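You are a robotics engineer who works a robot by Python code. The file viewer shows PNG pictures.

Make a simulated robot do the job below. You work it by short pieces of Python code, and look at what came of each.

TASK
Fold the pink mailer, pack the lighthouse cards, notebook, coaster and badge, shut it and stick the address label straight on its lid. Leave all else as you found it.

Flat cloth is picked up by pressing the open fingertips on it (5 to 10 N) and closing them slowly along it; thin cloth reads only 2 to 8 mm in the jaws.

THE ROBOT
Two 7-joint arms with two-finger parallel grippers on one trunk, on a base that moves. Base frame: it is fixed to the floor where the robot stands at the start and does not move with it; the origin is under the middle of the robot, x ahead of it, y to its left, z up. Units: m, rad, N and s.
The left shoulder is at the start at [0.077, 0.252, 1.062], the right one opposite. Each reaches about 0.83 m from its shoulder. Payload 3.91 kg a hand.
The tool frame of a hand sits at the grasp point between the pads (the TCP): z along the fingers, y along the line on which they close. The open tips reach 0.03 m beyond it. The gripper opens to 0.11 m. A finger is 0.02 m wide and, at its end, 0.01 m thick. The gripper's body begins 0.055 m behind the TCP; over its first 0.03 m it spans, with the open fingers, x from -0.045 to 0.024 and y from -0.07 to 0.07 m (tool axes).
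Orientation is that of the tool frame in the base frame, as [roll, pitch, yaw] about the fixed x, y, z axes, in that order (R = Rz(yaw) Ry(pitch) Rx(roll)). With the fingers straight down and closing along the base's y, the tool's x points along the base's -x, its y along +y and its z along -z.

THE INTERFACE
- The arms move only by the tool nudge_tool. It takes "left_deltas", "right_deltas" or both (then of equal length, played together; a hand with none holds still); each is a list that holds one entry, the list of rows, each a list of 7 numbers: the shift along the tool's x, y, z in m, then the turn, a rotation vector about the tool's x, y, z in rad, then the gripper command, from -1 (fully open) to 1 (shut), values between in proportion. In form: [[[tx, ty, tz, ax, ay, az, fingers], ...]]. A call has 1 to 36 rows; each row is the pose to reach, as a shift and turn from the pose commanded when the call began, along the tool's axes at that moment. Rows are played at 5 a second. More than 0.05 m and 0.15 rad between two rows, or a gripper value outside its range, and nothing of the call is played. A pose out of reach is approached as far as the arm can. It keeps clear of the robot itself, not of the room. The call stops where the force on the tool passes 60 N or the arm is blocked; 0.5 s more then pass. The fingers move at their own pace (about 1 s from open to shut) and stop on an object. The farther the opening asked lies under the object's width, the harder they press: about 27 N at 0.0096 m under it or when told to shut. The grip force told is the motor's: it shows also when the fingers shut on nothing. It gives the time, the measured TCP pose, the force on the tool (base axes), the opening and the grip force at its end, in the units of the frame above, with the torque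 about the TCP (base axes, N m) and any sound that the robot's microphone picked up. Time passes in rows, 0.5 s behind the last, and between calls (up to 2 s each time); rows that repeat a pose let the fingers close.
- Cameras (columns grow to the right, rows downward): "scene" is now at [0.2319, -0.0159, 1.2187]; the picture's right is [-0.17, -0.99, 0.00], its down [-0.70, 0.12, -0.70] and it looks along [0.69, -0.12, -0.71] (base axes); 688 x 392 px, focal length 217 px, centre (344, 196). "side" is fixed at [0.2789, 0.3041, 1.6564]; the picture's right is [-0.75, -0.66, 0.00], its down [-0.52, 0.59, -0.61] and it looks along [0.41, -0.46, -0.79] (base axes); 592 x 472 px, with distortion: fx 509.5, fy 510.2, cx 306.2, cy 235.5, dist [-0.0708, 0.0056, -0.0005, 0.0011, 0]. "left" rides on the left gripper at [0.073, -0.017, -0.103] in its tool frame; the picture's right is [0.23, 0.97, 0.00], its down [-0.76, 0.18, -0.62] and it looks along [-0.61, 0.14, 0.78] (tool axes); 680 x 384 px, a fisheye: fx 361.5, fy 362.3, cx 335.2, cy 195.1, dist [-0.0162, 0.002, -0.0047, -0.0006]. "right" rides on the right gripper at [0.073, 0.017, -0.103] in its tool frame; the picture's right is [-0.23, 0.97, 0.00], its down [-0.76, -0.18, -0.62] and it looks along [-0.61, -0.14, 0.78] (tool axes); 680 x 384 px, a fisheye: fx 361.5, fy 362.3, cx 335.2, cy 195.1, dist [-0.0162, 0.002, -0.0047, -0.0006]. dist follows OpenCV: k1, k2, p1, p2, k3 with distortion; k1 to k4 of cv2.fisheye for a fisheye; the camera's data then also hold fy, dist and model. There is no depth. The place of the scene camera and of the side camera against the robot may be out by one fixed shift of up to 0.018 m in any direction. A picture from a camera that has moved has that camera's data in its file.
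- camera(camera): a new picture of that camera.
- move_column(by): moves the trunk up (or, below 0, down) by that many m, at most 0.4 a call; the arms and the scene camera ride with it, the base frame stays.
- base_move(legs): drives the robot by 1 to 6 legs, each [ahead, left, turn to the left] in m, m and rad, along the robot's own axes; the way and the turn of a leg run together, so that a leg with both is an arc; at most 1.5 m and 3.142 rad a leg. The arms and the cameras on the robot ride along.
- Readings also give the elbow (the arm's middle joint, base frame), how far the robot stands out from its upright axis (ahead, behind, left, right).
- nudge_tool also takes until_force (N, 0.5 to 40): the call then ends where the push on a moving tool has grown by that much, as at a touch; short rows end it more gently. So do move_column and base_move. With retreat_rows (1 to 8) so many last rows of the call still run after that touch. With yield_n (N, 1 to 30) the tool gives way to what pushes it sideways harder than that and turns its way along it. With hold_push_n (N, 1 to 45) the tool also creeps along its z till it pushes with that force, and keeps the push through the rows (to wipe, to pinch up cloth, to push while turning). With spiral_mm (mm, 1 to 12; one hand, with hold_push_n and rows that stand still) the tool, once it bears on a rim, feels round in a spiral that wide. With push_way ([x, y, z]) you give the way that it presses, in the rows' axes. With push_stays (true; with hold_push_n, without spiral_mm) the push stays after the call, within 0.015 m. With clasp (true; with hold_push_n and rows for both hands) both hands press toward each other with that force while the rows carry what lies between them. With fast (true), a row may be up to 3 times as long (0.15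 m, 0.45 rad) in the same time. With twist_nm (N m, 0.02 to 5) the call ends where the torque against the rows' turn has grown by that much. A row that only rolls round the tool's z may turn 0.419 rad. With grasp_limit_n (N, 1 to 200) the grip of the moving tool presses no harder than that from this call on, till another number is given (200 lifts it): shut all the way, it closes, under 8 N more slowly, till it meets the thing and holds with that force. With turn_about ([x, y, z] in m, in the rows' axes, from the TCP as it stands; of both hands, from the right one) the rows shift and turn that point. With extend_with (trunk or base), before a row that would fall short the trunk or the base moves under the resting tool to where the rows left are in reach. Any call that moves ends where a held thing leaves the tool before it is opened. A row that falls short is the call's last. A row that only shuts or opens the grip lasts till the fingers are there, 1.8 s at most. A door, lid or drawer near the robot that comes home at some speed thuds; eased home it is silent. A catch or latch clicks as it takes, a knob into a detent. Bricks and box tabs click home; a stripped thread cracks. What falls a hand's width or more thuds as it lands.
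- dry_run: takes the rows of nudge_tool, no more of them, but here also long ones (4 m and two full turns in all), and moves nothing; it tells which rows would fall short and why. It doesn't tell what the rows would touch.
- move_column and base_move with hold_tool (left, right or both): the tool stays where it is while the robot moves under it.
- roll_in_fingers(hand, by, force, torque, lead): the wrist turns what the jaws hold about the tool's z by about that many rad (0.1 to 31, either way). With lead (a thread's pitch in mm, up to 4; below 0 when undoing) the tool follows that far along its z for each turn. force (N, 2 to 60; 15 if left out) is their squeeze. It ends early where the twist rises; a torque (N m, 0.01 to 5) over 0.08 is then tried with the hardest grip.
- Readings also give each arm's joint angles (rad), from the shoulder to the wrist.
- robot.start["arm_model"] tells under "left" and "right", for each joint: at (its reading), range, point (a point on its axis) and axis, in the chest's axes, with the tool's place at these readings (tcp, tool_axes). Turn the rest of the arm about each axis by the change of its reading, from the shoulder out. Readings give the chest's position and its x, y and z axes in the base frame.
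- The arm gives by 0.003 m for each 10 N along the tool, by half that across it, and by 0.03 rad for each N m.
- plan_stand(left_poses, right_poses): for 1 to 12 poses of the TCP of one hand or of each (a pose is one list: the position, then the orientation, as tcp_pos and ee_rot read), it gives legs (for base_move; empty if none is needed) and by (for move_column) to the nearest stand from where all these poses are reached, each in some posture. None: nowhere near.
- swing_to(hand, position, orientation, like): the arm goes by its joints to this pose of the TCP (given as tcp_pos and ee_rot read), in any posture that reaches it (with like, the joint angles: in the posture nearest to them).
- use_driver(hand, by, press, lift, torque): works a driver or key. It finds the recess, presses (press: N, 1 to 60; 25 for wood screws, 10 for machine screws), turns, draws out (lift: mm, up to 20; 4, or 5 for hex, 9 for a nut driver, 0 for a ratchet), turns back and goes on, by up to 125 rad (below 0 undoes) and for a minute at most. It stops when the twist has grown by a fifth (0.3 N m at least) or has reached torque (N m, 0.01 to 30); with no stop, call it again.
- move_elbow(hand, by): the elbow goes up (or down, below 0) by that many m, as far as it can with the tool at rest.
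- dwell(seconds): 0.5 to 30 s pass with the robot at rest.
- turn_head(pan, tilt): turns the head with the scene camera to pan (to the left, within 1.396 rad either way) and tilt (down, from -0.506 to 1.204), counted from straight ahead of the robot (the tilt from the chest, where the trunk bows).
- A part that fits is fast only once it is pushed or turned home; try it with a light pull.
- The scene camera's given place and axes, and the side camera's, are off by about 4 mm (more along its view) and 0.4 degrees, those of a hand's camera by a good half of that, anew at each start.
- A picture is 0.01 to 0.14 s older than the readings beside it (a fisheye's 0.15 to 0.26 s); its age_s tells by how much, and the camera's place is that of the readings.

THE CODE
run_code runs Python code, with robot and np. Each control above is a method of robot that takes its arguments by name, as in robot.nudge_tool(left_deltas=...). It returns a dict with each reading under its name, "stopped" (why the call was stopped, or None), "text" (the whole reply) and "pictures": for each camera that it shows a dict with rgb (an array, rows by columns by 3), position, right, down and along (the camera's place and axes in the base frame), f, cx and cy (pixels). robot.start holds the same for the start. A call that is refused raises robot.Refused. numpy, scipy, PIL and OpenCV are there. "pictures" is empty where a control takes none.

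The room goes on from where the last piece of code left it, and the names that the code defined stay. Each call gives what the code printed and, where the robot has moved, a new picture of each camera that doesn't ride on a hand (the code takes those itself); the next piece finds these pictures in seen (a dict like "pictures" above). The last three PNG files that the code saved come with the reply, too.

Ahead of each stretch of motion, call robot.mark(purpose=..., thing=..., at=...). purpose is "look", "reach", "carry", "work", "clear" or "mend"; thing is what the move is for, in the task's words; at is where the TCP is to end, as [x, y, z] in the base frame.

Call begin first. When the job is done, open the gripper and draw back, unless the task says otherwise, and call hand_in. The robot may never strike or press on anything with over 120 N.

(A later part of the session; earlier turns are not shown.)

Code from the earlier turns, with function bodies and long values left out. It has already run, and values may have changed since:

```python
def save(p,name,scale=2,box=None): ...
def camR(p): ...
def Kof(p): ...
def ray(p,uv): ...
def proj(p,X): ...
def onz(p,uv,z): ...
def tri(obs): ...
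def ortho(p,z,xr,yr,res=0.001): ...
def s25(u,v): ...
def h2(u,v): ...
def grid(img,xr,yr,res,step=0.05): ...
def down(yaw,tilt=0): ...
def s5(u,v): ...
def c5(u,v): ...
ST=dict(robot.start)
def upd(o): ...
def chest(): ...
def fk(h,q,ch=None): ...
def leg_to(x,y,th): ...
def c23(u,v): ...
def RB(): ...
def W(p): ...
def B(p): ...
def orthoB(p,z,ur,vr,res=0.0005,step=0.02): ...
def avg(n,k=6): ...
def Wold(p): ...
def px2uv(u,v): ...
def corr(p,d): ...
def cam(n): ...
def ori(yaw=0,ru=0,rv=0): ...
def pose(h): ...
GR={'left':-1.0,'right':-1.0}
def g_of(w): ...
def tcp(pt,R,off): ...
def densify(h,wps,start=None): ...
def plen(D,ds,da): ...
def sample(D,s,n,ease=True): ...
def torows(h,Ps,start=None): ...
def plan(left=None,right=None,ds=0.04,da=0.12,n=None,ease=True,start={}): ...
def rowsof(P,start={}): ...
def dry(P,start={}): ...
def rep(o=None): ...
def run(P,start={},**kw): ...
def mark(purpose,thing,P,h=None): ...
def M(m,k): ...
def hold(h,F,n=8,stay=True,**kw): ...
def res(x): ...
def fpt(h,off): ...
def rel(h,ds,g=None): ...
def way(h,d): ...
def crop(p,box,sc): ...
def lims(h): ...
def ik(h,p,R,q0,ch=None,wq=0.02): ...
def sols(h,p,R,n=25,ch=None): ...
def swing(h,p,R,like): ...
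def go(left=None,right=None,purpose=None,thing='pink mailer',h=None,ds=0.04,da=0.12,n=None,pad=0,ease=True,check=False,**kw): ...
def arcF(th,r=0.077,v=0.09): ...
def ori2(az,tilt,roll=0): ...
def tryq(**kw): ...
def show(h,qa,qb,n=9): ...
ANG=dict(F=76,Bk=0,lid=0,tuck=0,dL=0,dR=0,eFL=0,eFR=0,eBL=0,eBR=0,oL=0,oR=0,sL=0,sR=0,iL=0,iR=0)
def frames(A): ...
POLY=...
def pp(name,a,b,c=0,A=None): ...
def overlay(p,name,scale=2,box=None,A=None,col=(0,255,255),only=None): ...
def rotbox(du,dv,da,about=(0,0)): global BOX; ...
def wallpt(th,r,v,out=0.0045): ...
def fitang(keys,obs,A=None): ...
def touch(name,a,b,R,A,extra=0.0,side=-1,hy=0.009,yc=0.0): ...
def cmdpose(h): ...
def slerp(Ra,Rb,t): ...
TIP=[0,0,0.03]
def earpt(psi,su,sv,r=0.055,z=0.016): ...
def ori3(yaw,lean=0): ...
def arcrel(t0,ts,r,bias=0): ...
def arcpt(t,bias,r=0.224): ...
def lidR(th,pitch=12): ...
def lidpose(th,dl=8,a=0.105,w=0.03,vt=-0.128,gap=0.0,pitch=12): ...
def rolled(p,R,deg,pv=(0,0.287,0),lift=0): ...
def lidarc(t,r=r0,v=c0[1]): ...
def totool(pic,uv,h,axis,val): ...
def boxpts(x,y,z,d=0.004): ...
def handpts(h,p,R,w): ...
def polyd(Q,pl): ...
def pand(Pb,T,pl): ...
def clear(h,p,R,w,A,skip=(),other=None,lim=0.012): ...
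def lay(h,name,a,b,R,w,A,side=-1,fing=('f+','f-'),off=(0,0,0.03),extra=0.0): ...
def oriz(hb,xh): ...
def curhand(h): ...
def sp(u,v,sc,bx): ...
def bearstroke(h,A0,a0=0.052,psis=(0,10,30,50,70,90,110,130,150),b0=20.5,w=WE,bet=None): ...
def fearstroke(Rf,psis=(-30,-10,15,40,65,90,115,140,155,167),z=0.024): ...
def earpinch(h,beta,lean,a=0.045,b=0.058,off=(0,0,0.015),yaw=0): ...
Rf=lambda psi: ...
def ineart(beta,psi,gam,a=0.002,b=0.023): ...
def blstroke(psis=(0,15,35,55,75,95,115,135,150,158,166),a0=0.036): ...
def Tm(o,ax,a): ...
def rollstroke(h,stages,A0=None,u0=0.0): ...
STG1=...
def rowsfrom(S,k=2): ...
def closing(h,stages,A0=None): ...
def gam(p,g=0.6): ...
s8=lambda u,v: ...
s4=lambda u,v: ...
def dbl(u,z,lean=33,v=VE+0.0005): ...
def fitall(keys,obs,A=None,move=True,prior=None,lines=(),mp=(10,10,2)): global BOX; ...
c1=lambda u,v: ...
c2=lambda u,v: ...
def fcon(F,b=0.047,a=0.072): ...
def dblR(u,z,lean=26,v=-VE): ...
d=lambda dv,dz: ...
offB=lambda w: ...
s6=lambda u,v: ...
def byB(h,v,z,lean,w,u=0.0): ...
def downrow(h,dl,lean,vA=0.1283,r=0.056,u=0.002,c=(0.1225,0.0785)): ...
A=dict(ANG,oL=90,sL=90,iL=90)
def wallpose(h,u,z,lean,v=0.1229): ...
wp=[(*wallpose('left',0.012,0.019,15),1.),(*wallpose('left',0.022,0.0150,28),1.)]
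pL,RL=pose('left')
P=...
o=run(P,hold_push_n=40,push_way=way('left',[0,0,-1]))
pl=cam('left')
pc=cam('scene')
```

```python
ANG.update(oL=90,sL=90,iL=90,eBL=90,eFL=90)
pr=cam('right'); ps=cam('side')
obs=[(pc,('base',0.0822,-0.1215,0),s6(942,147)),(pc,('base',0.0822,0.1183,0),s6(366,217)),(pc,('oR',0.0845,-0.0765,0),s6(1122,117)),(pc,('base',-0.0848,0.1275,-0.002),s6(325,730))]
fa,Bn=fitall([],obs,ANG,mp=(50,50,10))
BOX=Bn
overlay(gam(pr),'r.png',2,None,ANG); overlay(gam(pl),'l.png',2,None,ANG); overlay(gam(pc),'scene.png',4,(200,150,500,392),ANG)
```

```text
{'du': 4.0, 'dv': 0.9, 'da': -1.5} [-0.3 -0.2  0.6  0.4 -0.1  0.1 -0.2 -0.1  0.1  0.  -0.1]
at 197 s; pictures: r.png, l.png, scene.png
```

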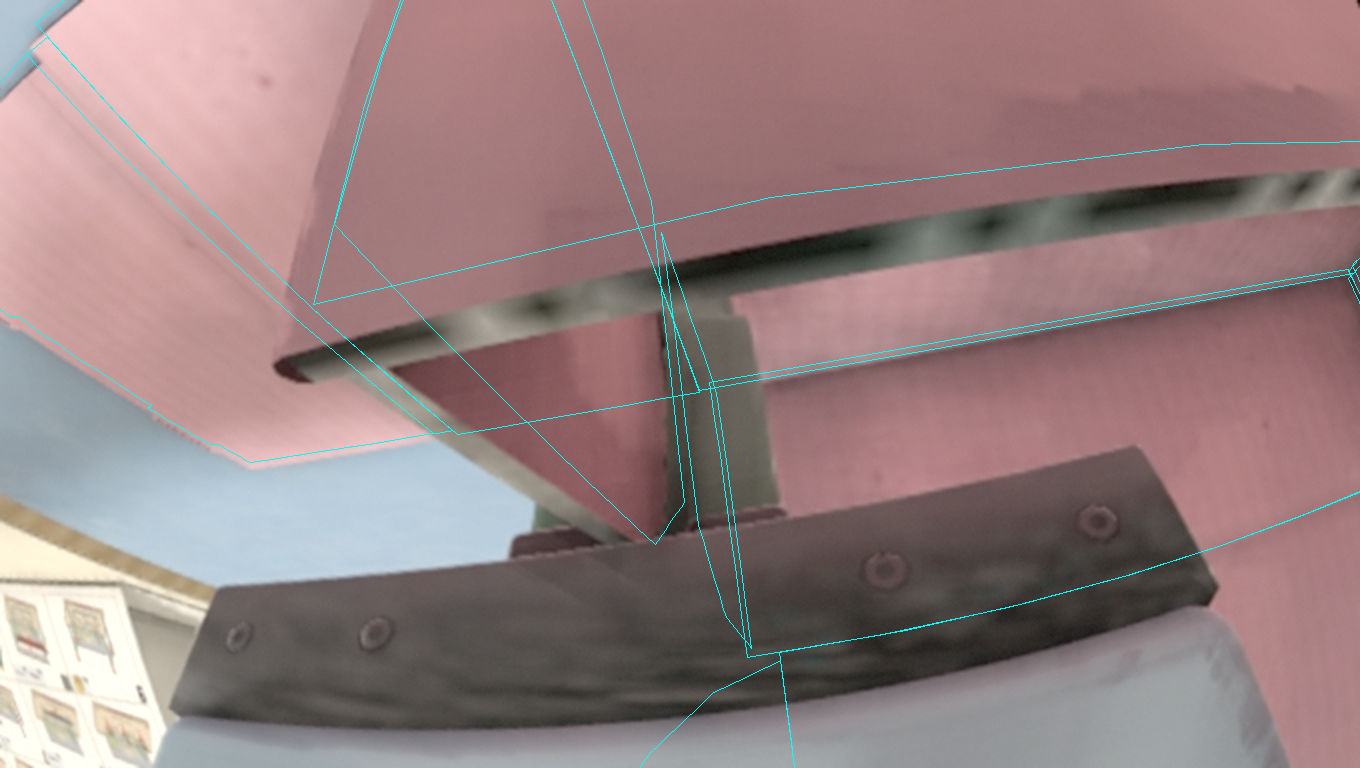

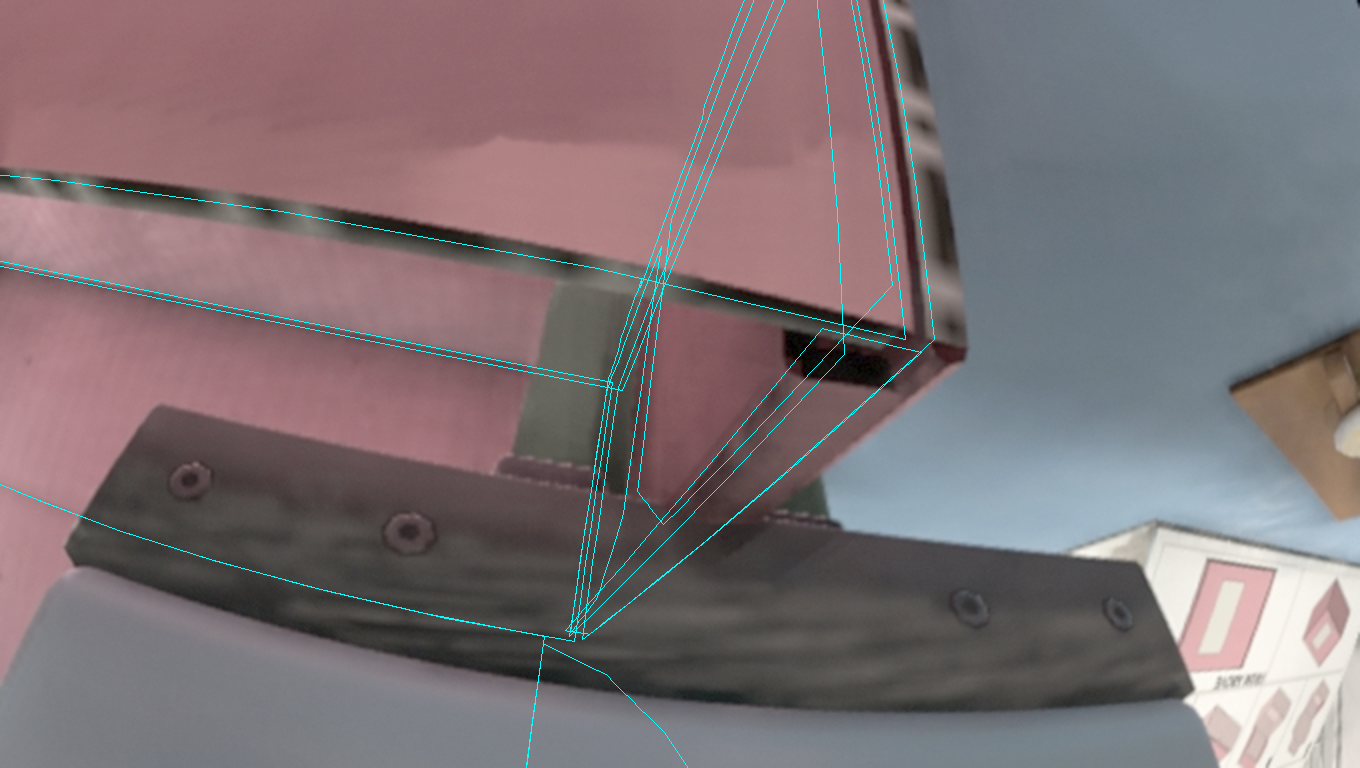

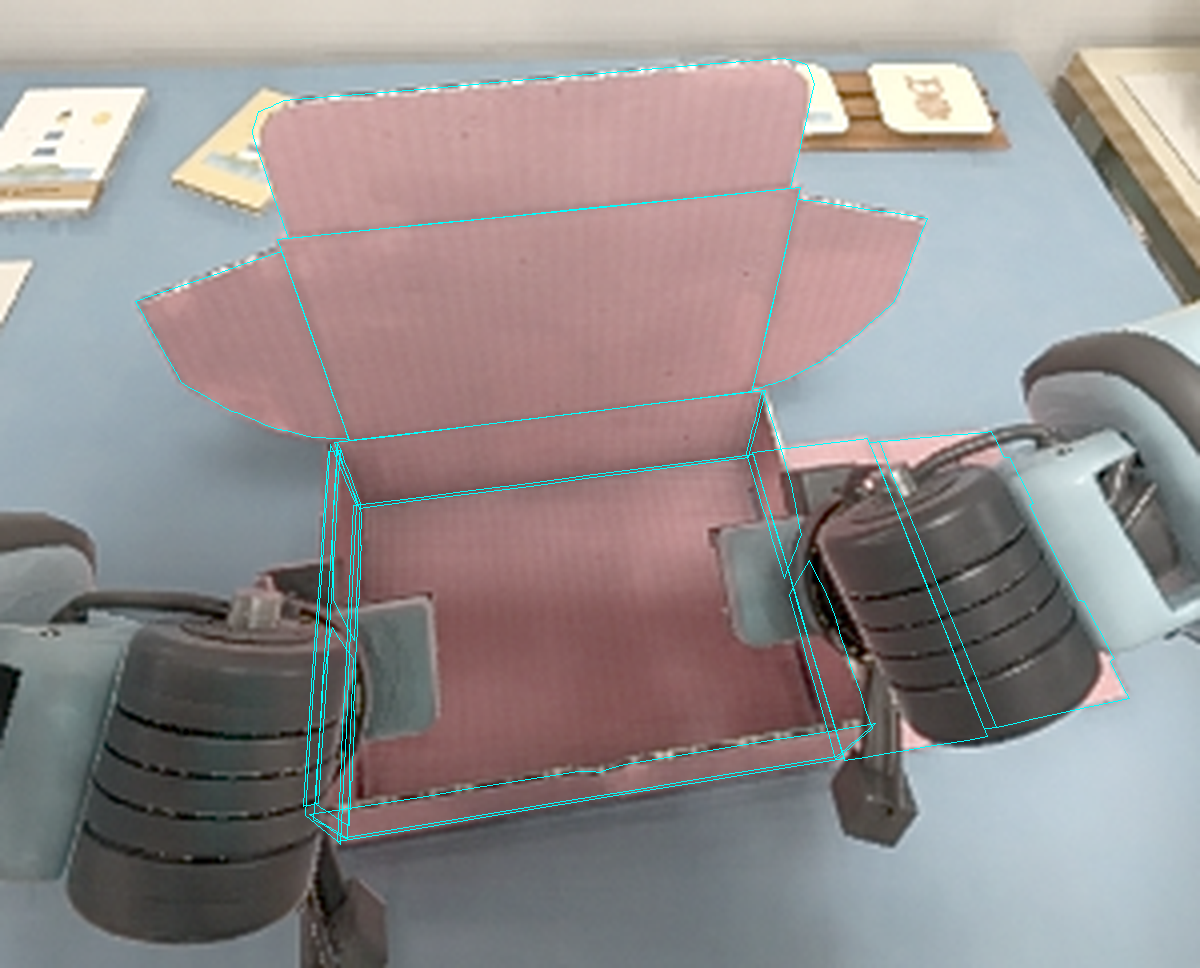

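```python
pR,RR=pose('right'); cR=cmdpose('right')
Ra=ori(0,0,-15); Rb2=ori(0,9,-3); Rc=ori(0,36,0); Rw=ori(0,48,0)
first=[(cR[0]+(pR-cR[0])*0.7,RR,g_of(0.012)),(pR+[0,0,0.004],RR,g_of(0.026))]
wp=[(tcp(W([0.016,-0.127,0.05]),Ra,TIP),Ra,g_of(0.028)),(tcp(W([0.010,-0.135,0.090]),Rb2,TIP),Rb2,g_of(0.026)),(tcp(W([0.004,-0.225,0.078]),Rc,TIP),Rc,1.),(tcp(W([0,-0.302,0.024]),Rw,TIP),Rw,1.)]
GR['right']=g_of(0.026)
rest=plan(right=wp,start={'right':first[-1][:2]})['right']; GR['right']=1.
Aq=dict(ANG,eBR=86,eFR=86)
for p,R,g in rest: print(B(p+R.apply(TIP)),round((1-g)*.055,3),clear('right',p,R,(1-g)*.055,Aq,lim=0.008))
P={'right':first+rest}; print(robot.dry_run(**rowsof(P,{'right':cR}))['text'][:200])
```

```text
[ 0.0202 -0.1247  0.0269] 0.027 {}
[ 0.0162 -0.1269  0.049 ] 0.028 {}
[ 0.0136 -0.1303  0.0662] 0.027 {}
[ 0.0107 -0.134   0.085 ] 0.026 {}
[ 0.0088 -0.1531  0.087 ] 0.021 {}
[ 0.0071 -0.1778  0.0835] 0.014 {}
[ 0.0055 -0.2022  0.0804] 0.007 {}
[ 0.004  -0.2258  0.0774] 0.0 {}
[ 0.0025 -0.2545  0.0571] 0.0 {}
[ 0.0011 -0.28    0.0392] 0.0 {}
[ 0.    -0.302  0.024] 0.0 {}
every row is in reach
at 197 s; pictures: scene, side
```

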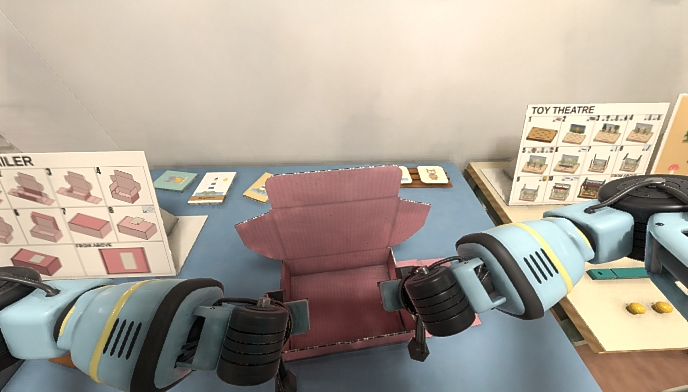

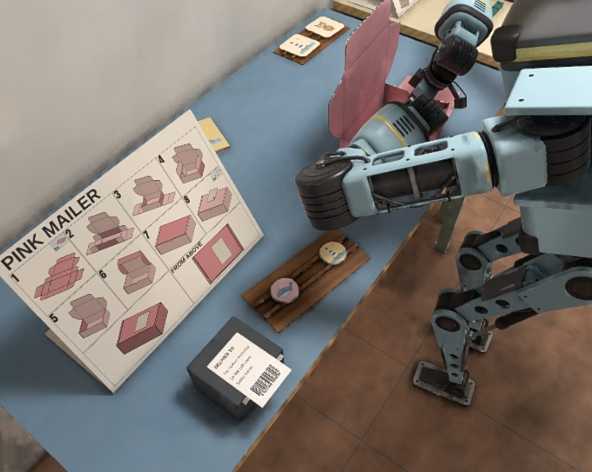

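```python
pL0,RL0=pose('left'); PVL=(0,0.1275,-0.003)
Rp=first+rest; pe=Rp[-1][0]
Rp+=[(pe-[0,0,d],Rw,1.) for d in (0.004,0.006,0.007,0.007)]
ds=[0]*(len(Rp)-5)+[-1,-3,-5,-6.5,-6.5]
Lp=[(*rolled(pL0,RL0,d,pv=PVL,lift=0.003*min(1,i/2)),1.) for i,d in enumerate(ds)]
P={'left':Lp,'right':Rp}; mark('reach','pink mailer',P,'right'); run(P,{'right':cR,'left':(pL0,RL0)})
pr=cam('right'); pc=cam('scene'); pl=cam('left')
save(gam(pr),'r.png',2); overlay(gam(pc),'scene.png',4,(200,150,540,392),ANG); save(gam(pl),'l.png',2)
```

```text
> left joints allow a turn about the tool's z of: [5.585, -2.618]
  > right joints allow a turn about the tool's z of: [3.142, -2.793]
  > stops so far: 1, the hardest at 65 N
l tcp [-0.0053  0.1248  0.0354] tip [0.0078 0.122  0.0086] F [-1.9  2.7 30. ] T [ 0.25  1.33 -0.16] w 0.0098 q [ 1.58  0.59 -1.79  2.34  0.56 -1.5   1.84]
r tcp [ 0.0032 -0.3262  0.0396] tip [ 0.0029 -0.304   0.0195] F [-0.1  0.6  0.4] T [ 0.04 -0.02  0.02] w 0.0 q [ 1.55  1.5  -1.74  1.85  2.38 -0.9  -0.19]
at 200 s; pictures: scene, side, r.png, scene.png, l.png
```

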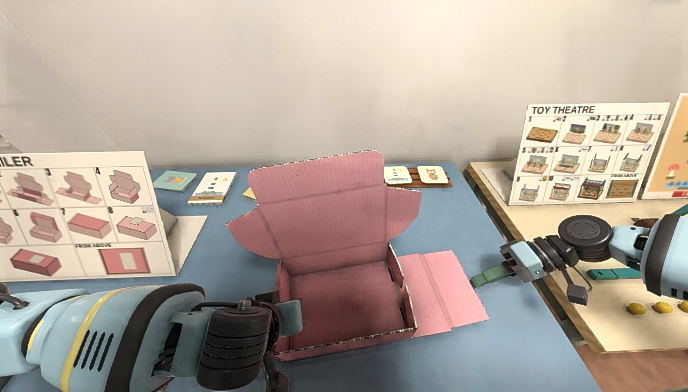

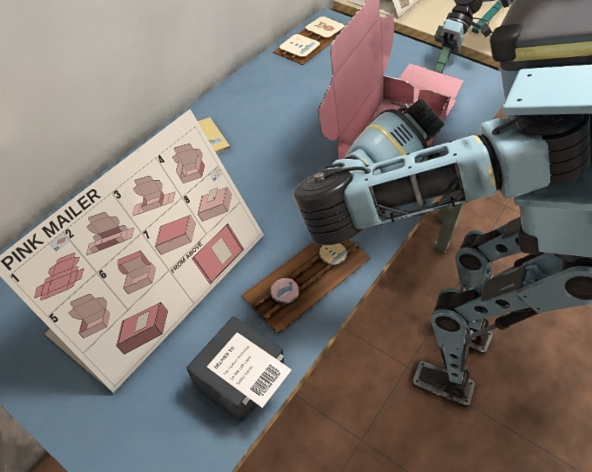

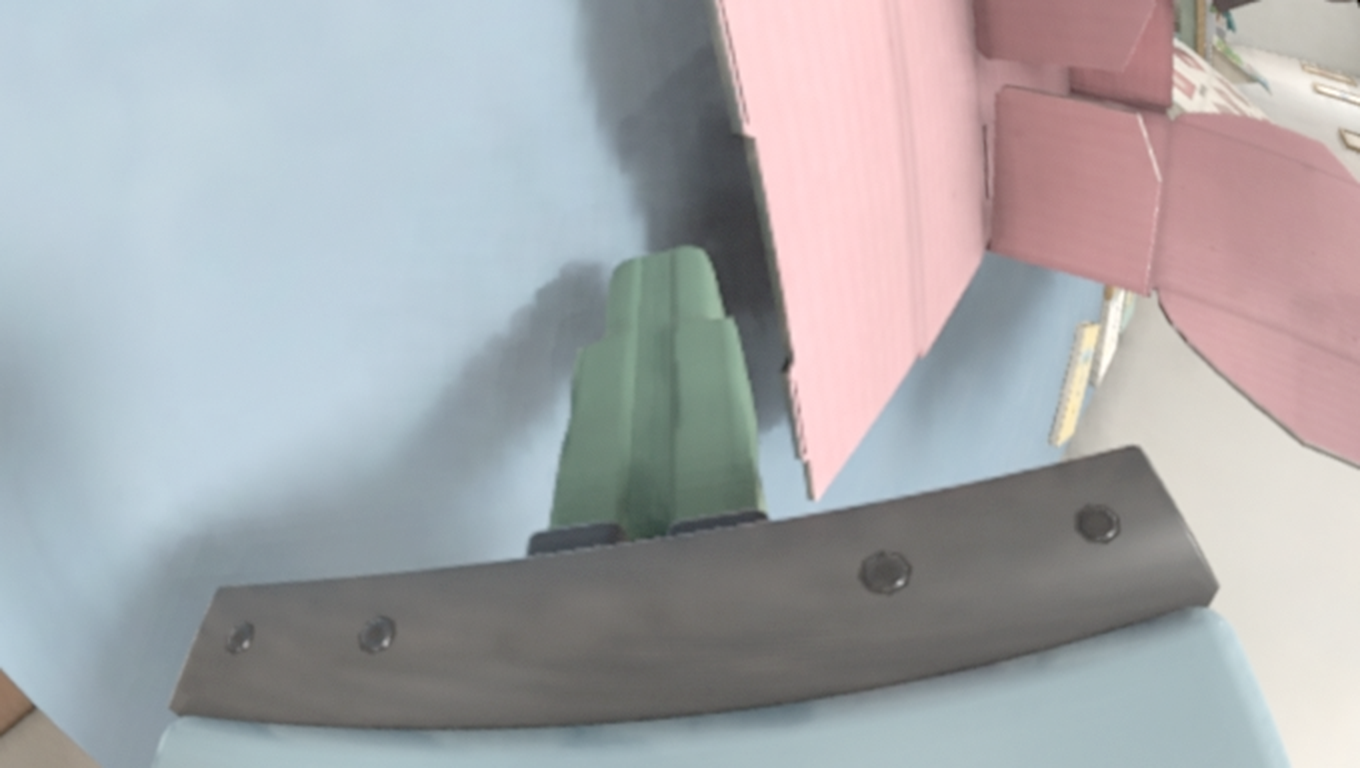

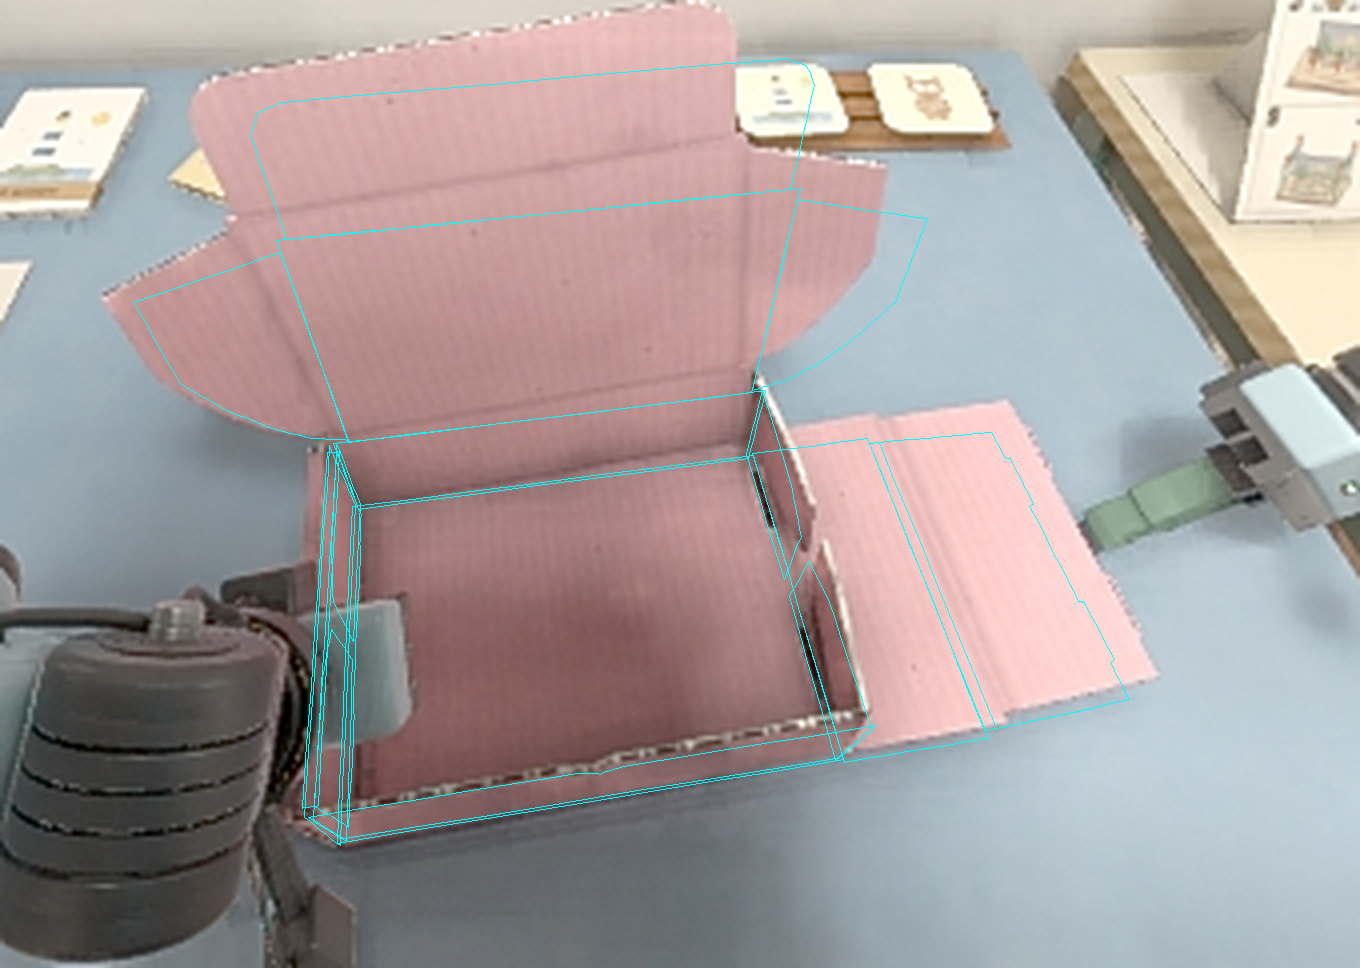

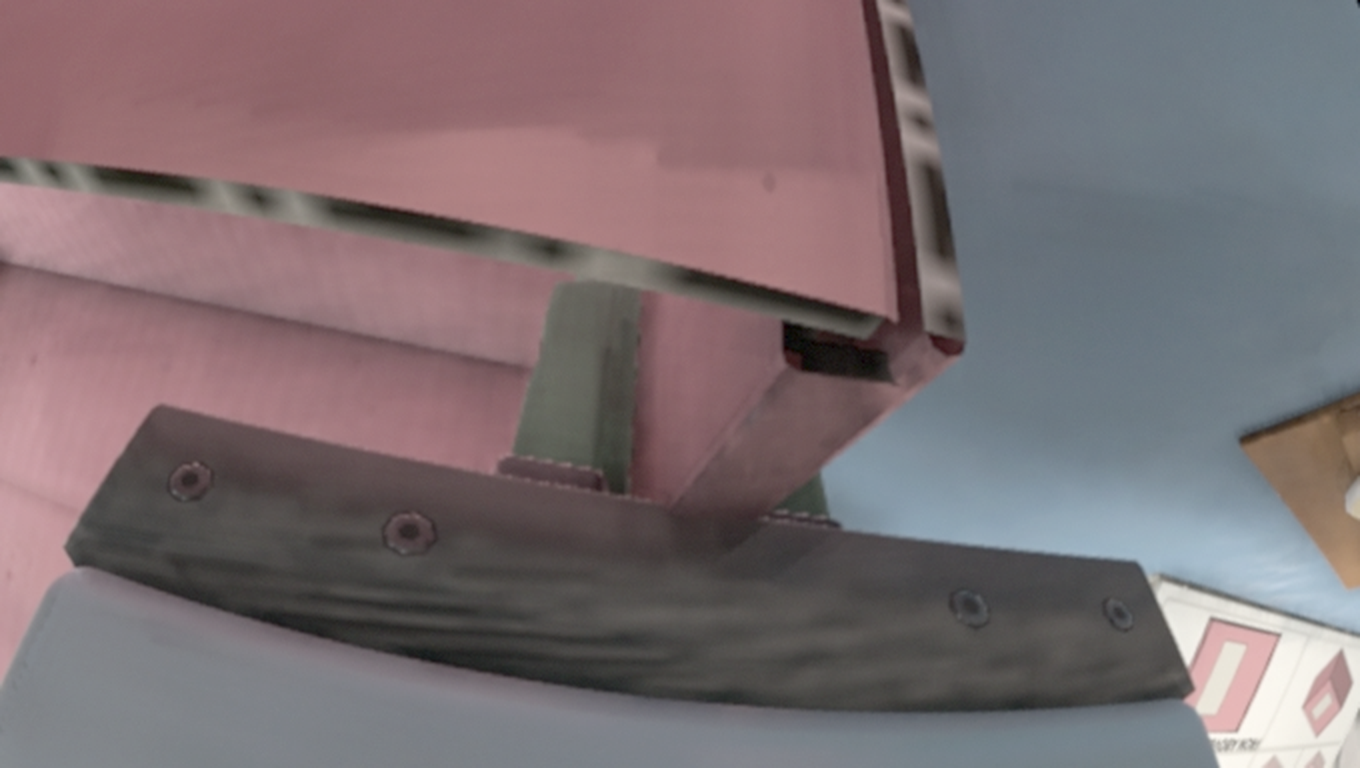

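```python
pr=cam('right'); pl=cam('left'); ps=cam('scene'); pd=cam('side')
save(pr,'r.png',2); save(pd,'d.png',2); save(ps,'s.png',2)
print(B(pose('right')[0]),B(pose('left')[0]),ST['left_contact_force'],ST['right_contact_force'])
print(BOX)
print(POLY)
```

```text
[ 0.0032 -0.3262  0.0396] [-0.0053  0.1248  0.0354] [-2.4, 2.3, 30.0] [-0.2, 0.6, 0.4]
{'c': array([ 0.7448, -0.5396,  0.8033]), 'a': np.float64(0.20453792991844513)}
{'base': [(-0.0835, -0.1262), (-0.0835, 0.1262), (0.0835, 0.1262), (0.0835, -0.1262)], 'F': [(0, -0.1228), (-0.0772, -0.1228), (-0.0772, -0.01), (-0.06720000000000001, 0), (-0.0772, 0.01), (-0.0772, 0.1228), (0, 0.1228)], 'Bk': [(0, -0.1228), (0.0772, -0.1228), (0.0772, 0.1228), (0, 0.1228)], 'lid': [(0, -0.1145), (0.1635, -0.1145), (0.1635, 0.1145), (0, 0.1145)], 'tuck': [(0, -0.11), (0.058, -0.11), (0.068, -0.105), (0.072, -0.095), (0.072, 0.095), (0.068, 0.105), (0.058, 0.11), (0, 0.11)], 'eFL': [(-0.003, 0), (-0.003, 0.079), (-0.059, 0.079), (-0.0715, 0.055), (-0.075, 0)], 'eBL': [(0.003, 0), (0.003, 0.079), (0.059, 0.079), (0.0715, 0.055), (0.075, 0)], 'dL': [(0.002, 0), (0.008, 0.018), (0.022, 0.036), (0.045, 0.054), (0.071, 0.068), (0.134, 0.068), (0.156, 0)], 'oL': [(-0.0845, 0), (-0.0845, 0.0765), (0.0845, 0.0765), (0.0845, 0)], 'sL': [(-0.081, 0), (-0.081, 0.0065), (0.081, 0.0065), (0.081, 0)], 'iL': [(-0.081, 0), (-0.078, 0.0755), (-0.06, 0.0755), (-0.059, 0.0785), (-0.029, 0.0785), (-0.028, 0.0755), (0.028, 0.0755), (0.029, 0.0785), (0.059, 0.0785), (0.06, 0.0755), (0.078, 0.0755), (0.081, 0)], 'eFR': [(-0.003, 0), (-0.003, -0.079), (-0.059, -0.079), (-0.0715, -0.055), (-0.075, 0)], 'eBR': [(0.003, 0), (0.003, -0.079), (0.059, -0.079), (0.0715, -0.055), (0.075, 0)], 'dR': [(0.002, 0), (0.008, -0.018), (0.022, -0.036), (0.045, -0.054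), (0.071, -0.068), (0.134, -0.068), (0.156, 0)], 'oR': [(-0.0845, 0), (-0.0845, -0.0765), (0.0845, -0.0765), (0.0845, 0)], 'sR': [(-0.081, 0), (-0.081, -0.0065), (0.081, -0.0065), (0.081, 0)], 'iR': [(-0.081, 0), (-0.078, -0.0755), (-0.06, -0.0755), (-0.059, -0.0785), (-0.029, -0.0785), (-0.028, -0.0755), (0.028, -0.0755), (0.029, -0.0785), (0.059, -0.0785), (0.06, -0.0755), (0.078, -0.0755), (0.081, 0)]}
at 200 s; pictures: r.png, d.png, s.png
```

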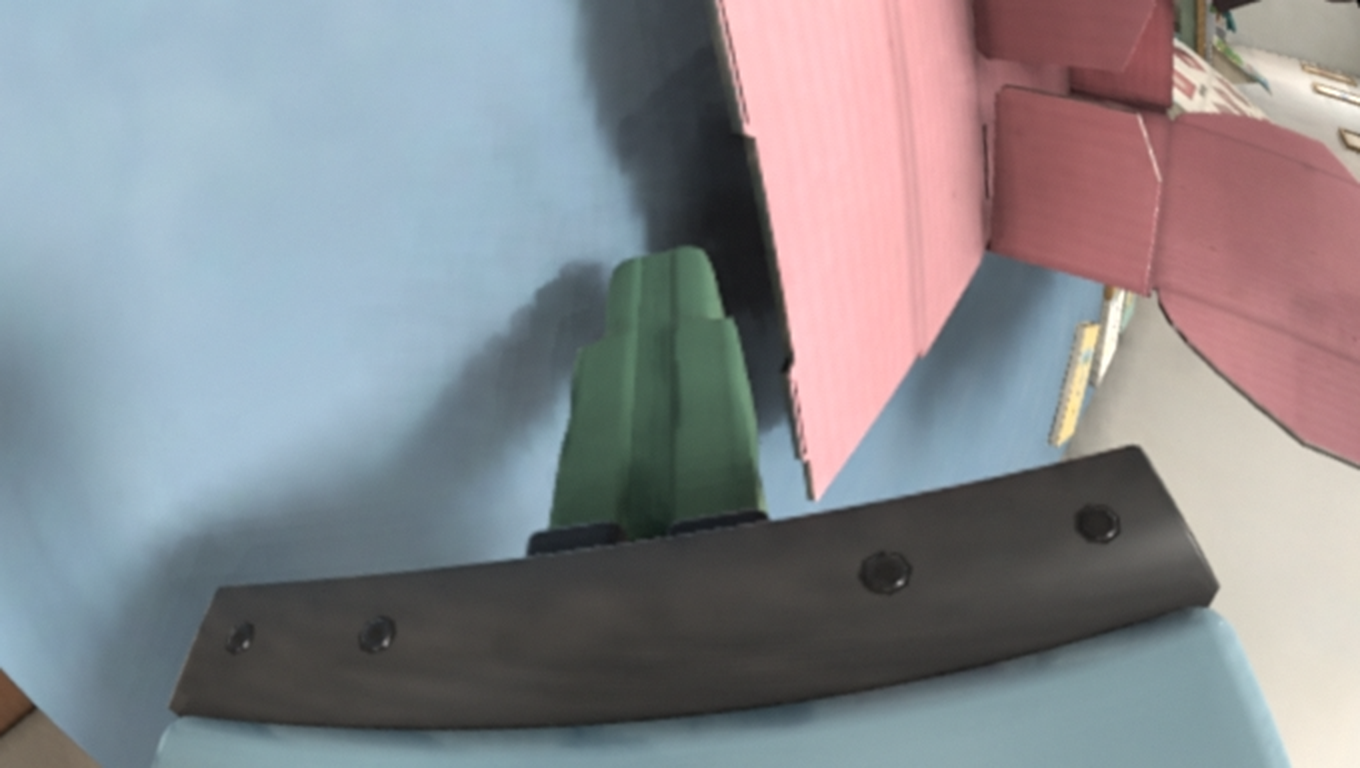

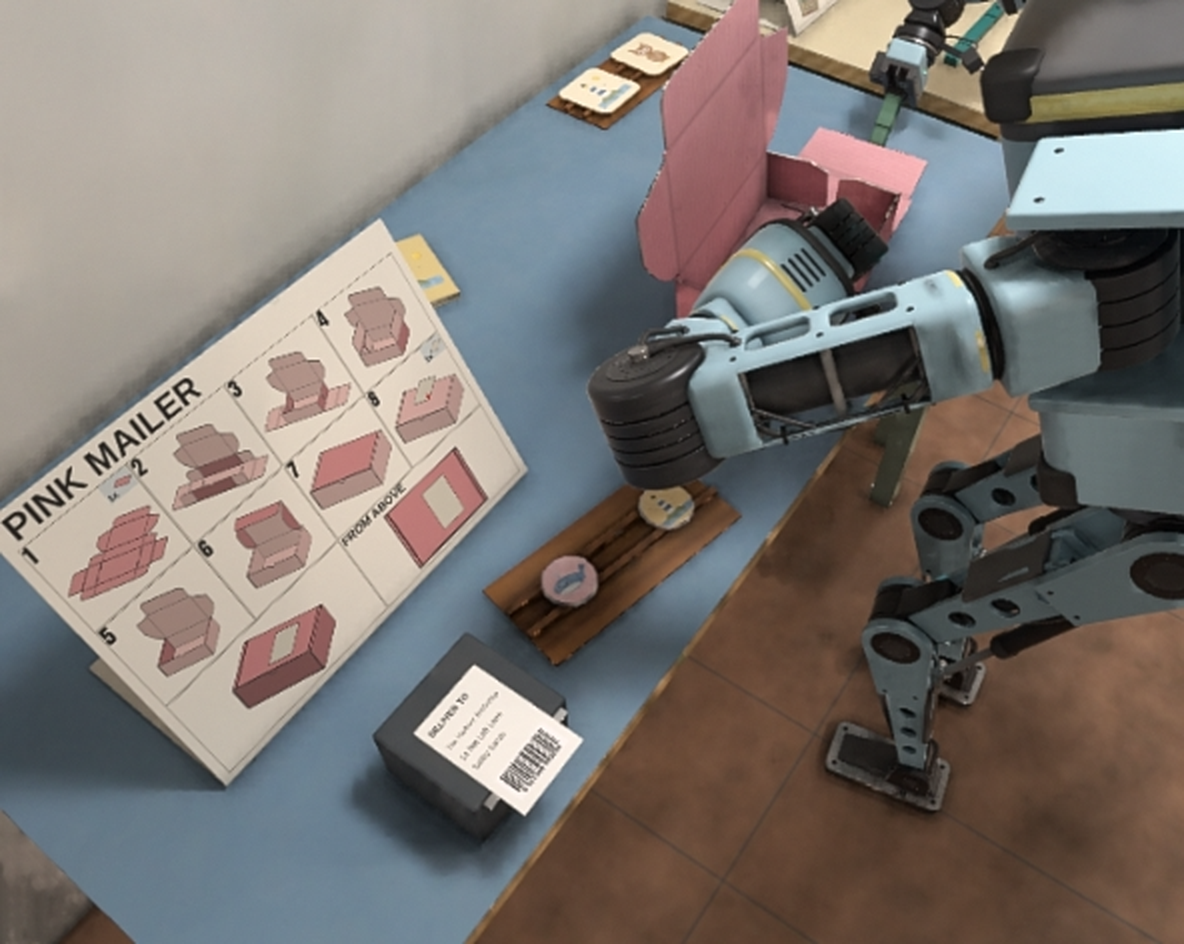

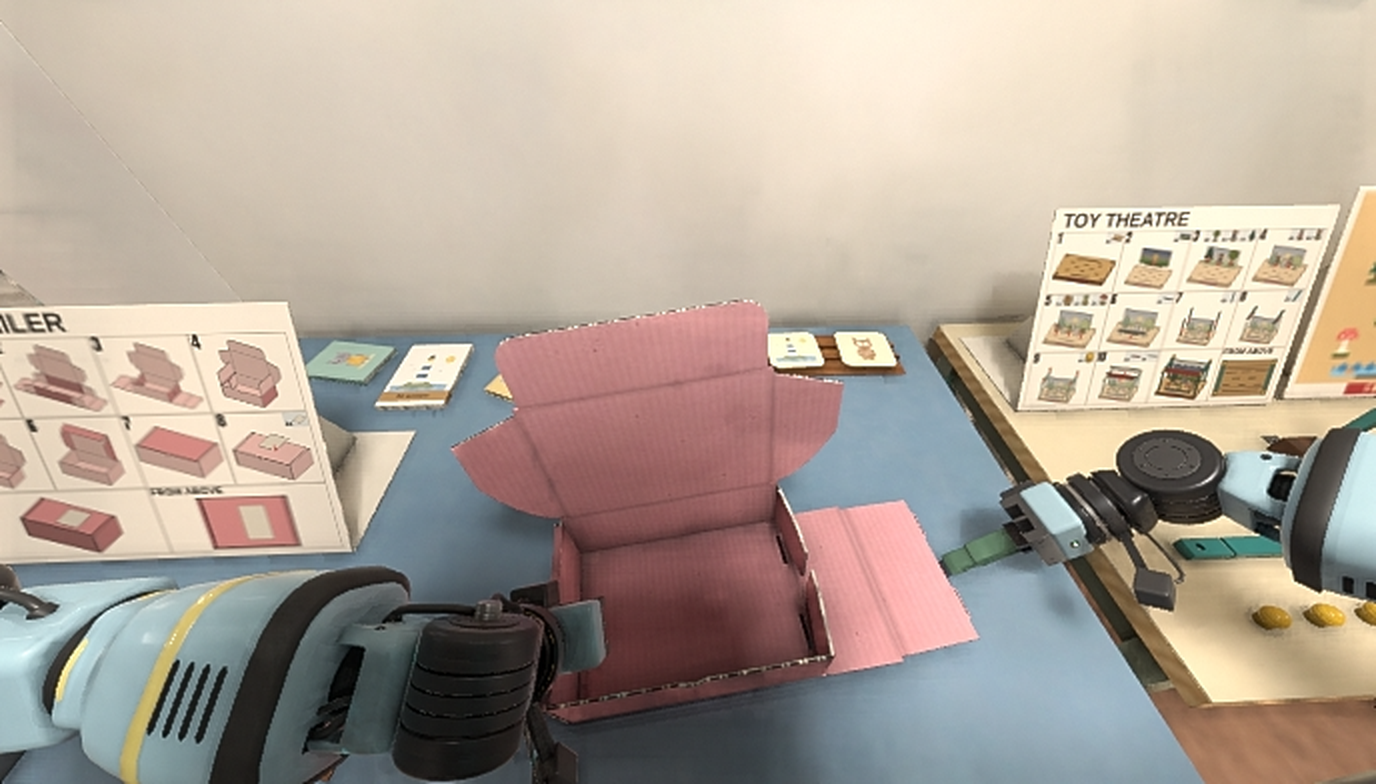

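```python
S1=rollstroke('right',STG1)
for p,R,w,A in S1: print(B(p).round(4),B(p+R.apply(TIP)).round(4),clear('right',p,R,w,A,skip=[('f','iR')],other=curhand('left')))
print(B(pL0), GR)
wp=[(tcp(W(q),Rw,TIP),Rw) for q in [(0,-0.293,0.017),(0,-0.282,0.013),(0,-0.274,0.013)]]
o=go(right=wp,purpose='reach',thing="pink mailer's right side wall",ds=0.012,until_force=8)
pr=cam('right'); save(pr,'r.png',2)
```

```text
[-0.     -0.294   0.0385] [-0.     -0.2717  0.0185] {}
[-0.     -0.2847  0.0674] [-0.     -0.2624  0.0473] {}
[-0.     -0.2664  0.0976] [-0.     -0.2441  0.0775] {}
[ 0.     -0.2445  0.1218] [ 0.     -0.2226  0.1013] {}
[-0.     -0.2179  0.1393] [-0.     -0.1967  0.1181] {}
[ 0.     -0.1869  0.1489] [-0.     -0.1672  0.1263] {}
[ 0.     -0.1592  0.1509] [ 0.     -0.142   0.1264] {}
[-0.0054  0.1205  0.0355] {'left': 1.0, 'right': 1.0}
  > right joints allow a turn about the tool's z of: [3.142, -2.793]
  > stops so far: 1, the hardest at 65 N
l tcp [-0.0052  0.1247  0.0354] tip [0.0078 0.1218 0.0085] F [-2.   2.6 30.5] T [ 0.21  1.66 -0.21] w 0.0098 q [ 1.58  0.59 -1.79  2.34  0.56 -1.5   1.85]
r tcp [-0.0015 -0.2945  0.0334] tip [-0.0013 -0.2723  0.0133] F [-0.4  0.3  0.5] T [0.   0.01 0.02] w 0.0 q [ 1.53  1.47 -1.74  1.93  2.33 -0.79 -0.11]
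at 202 s; pictures: scene, side, r.png
```

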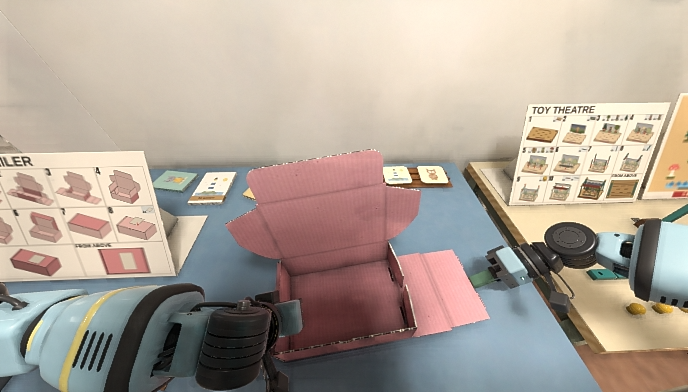

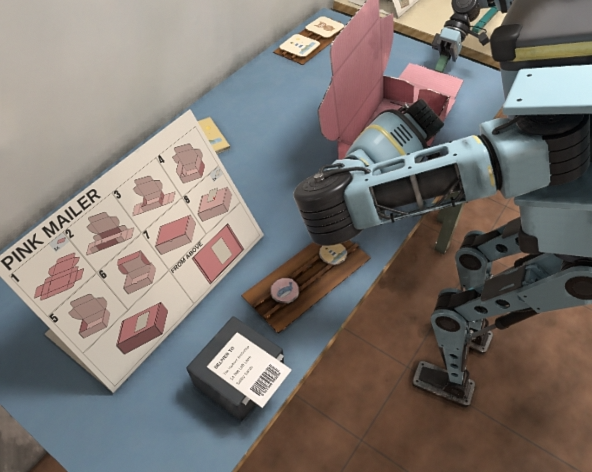

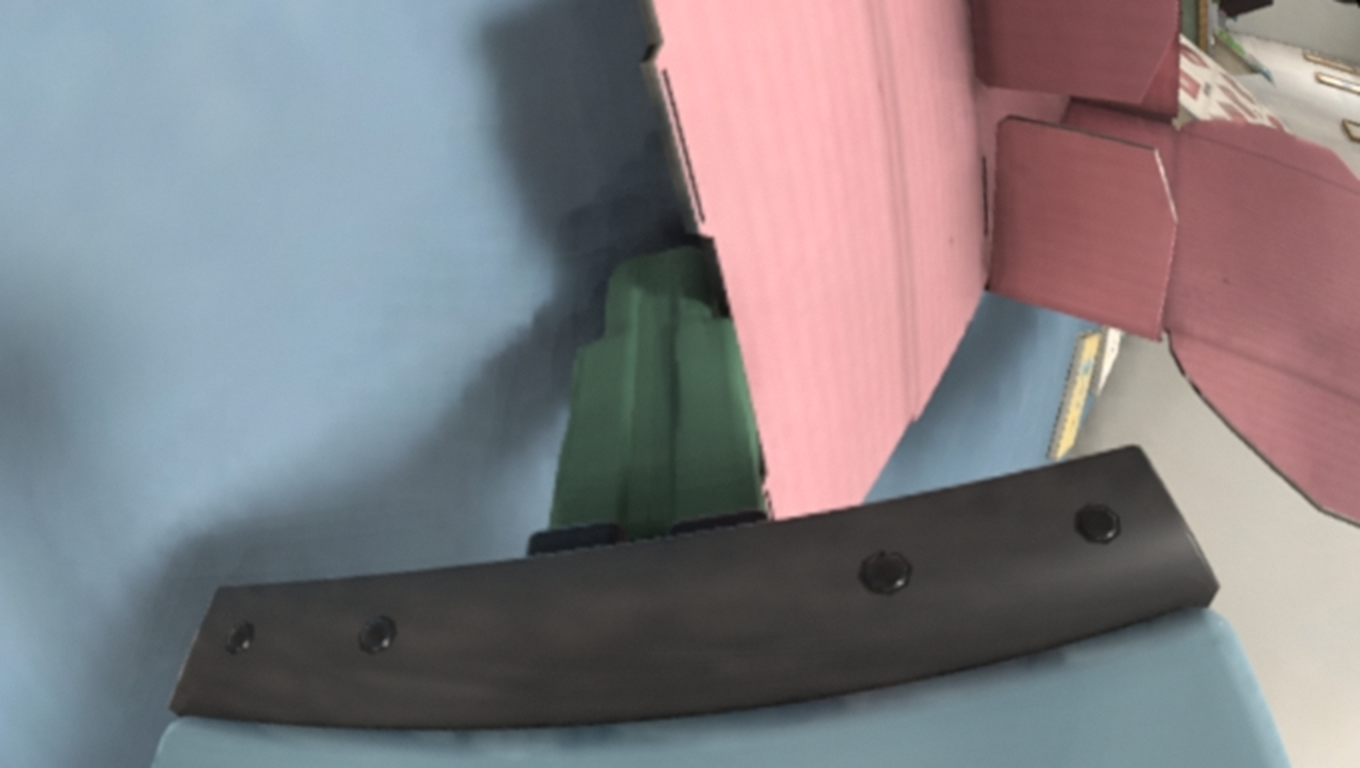

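```python
st={k:cmdpose(k) for k in('left','right')}
pl_,Rl_=st['left']
rowsR=[(S1[0][0],S1[0][1],1.0)]+rowsfrom(S1,2)
n=len(rowsR)
rowsL=[]
for i in range(n):
    f=min(1,(i+1)/5); p,R=rolled(pl_,Rl_,6.6*f,PVL,lift=0.003*f); rowsL.append((p,R,1.0))
P={'left':rowsL,'right':rowsR}
print(B(rowsL[-1][0]),(rowsL[-1][1]*RL0.inv()).as_rotvec(degrees=True))
mark('work',"pink mailer's right side wall",P,'right')
o=run(P,st)
pr=cam('right'); ps=cam('scene'); A=dict(ANG); A.update(oR=88,sR=6,iR=6)
overlay(pr,'r.png',2,None,A); overlay(ps,'s.png',4,(220,140,520,380),A)
```

```text
[-0.0042  0.1206  0.024 ] [0.2213 0.3298 0.0155]
  > left joints allow a turn about the tool's z of: [5.585, -2.618]
  > right joints allow a turn about the tool's z of: [1.92, -4.014]
  > stops so far: 1, the hardest at 65 N
l tcp [-0.0048  0.1221  0.0352] tip [0.0082 0.1223 0.0082] F [-0.7  0.5 25.1] T [-0.03  1.42 -0.05] w 0.0093 q [ 1.6   0.51 -1.8   2.3   0.61 -1.62  1.84]
r tcp [ 0.0029 -0.1611  0.152 ] tip [ 0.003  -0.144   0.1274] F [ 1.7 -0.9  0.3] T [-0.05 -0.02 -0.01] w 0.0361 q [ 1.94  1.26 -1.72  2.34  1.74 -0.9   0.99]
at 205 s; pictures: scene, side, r.png, s.png
```

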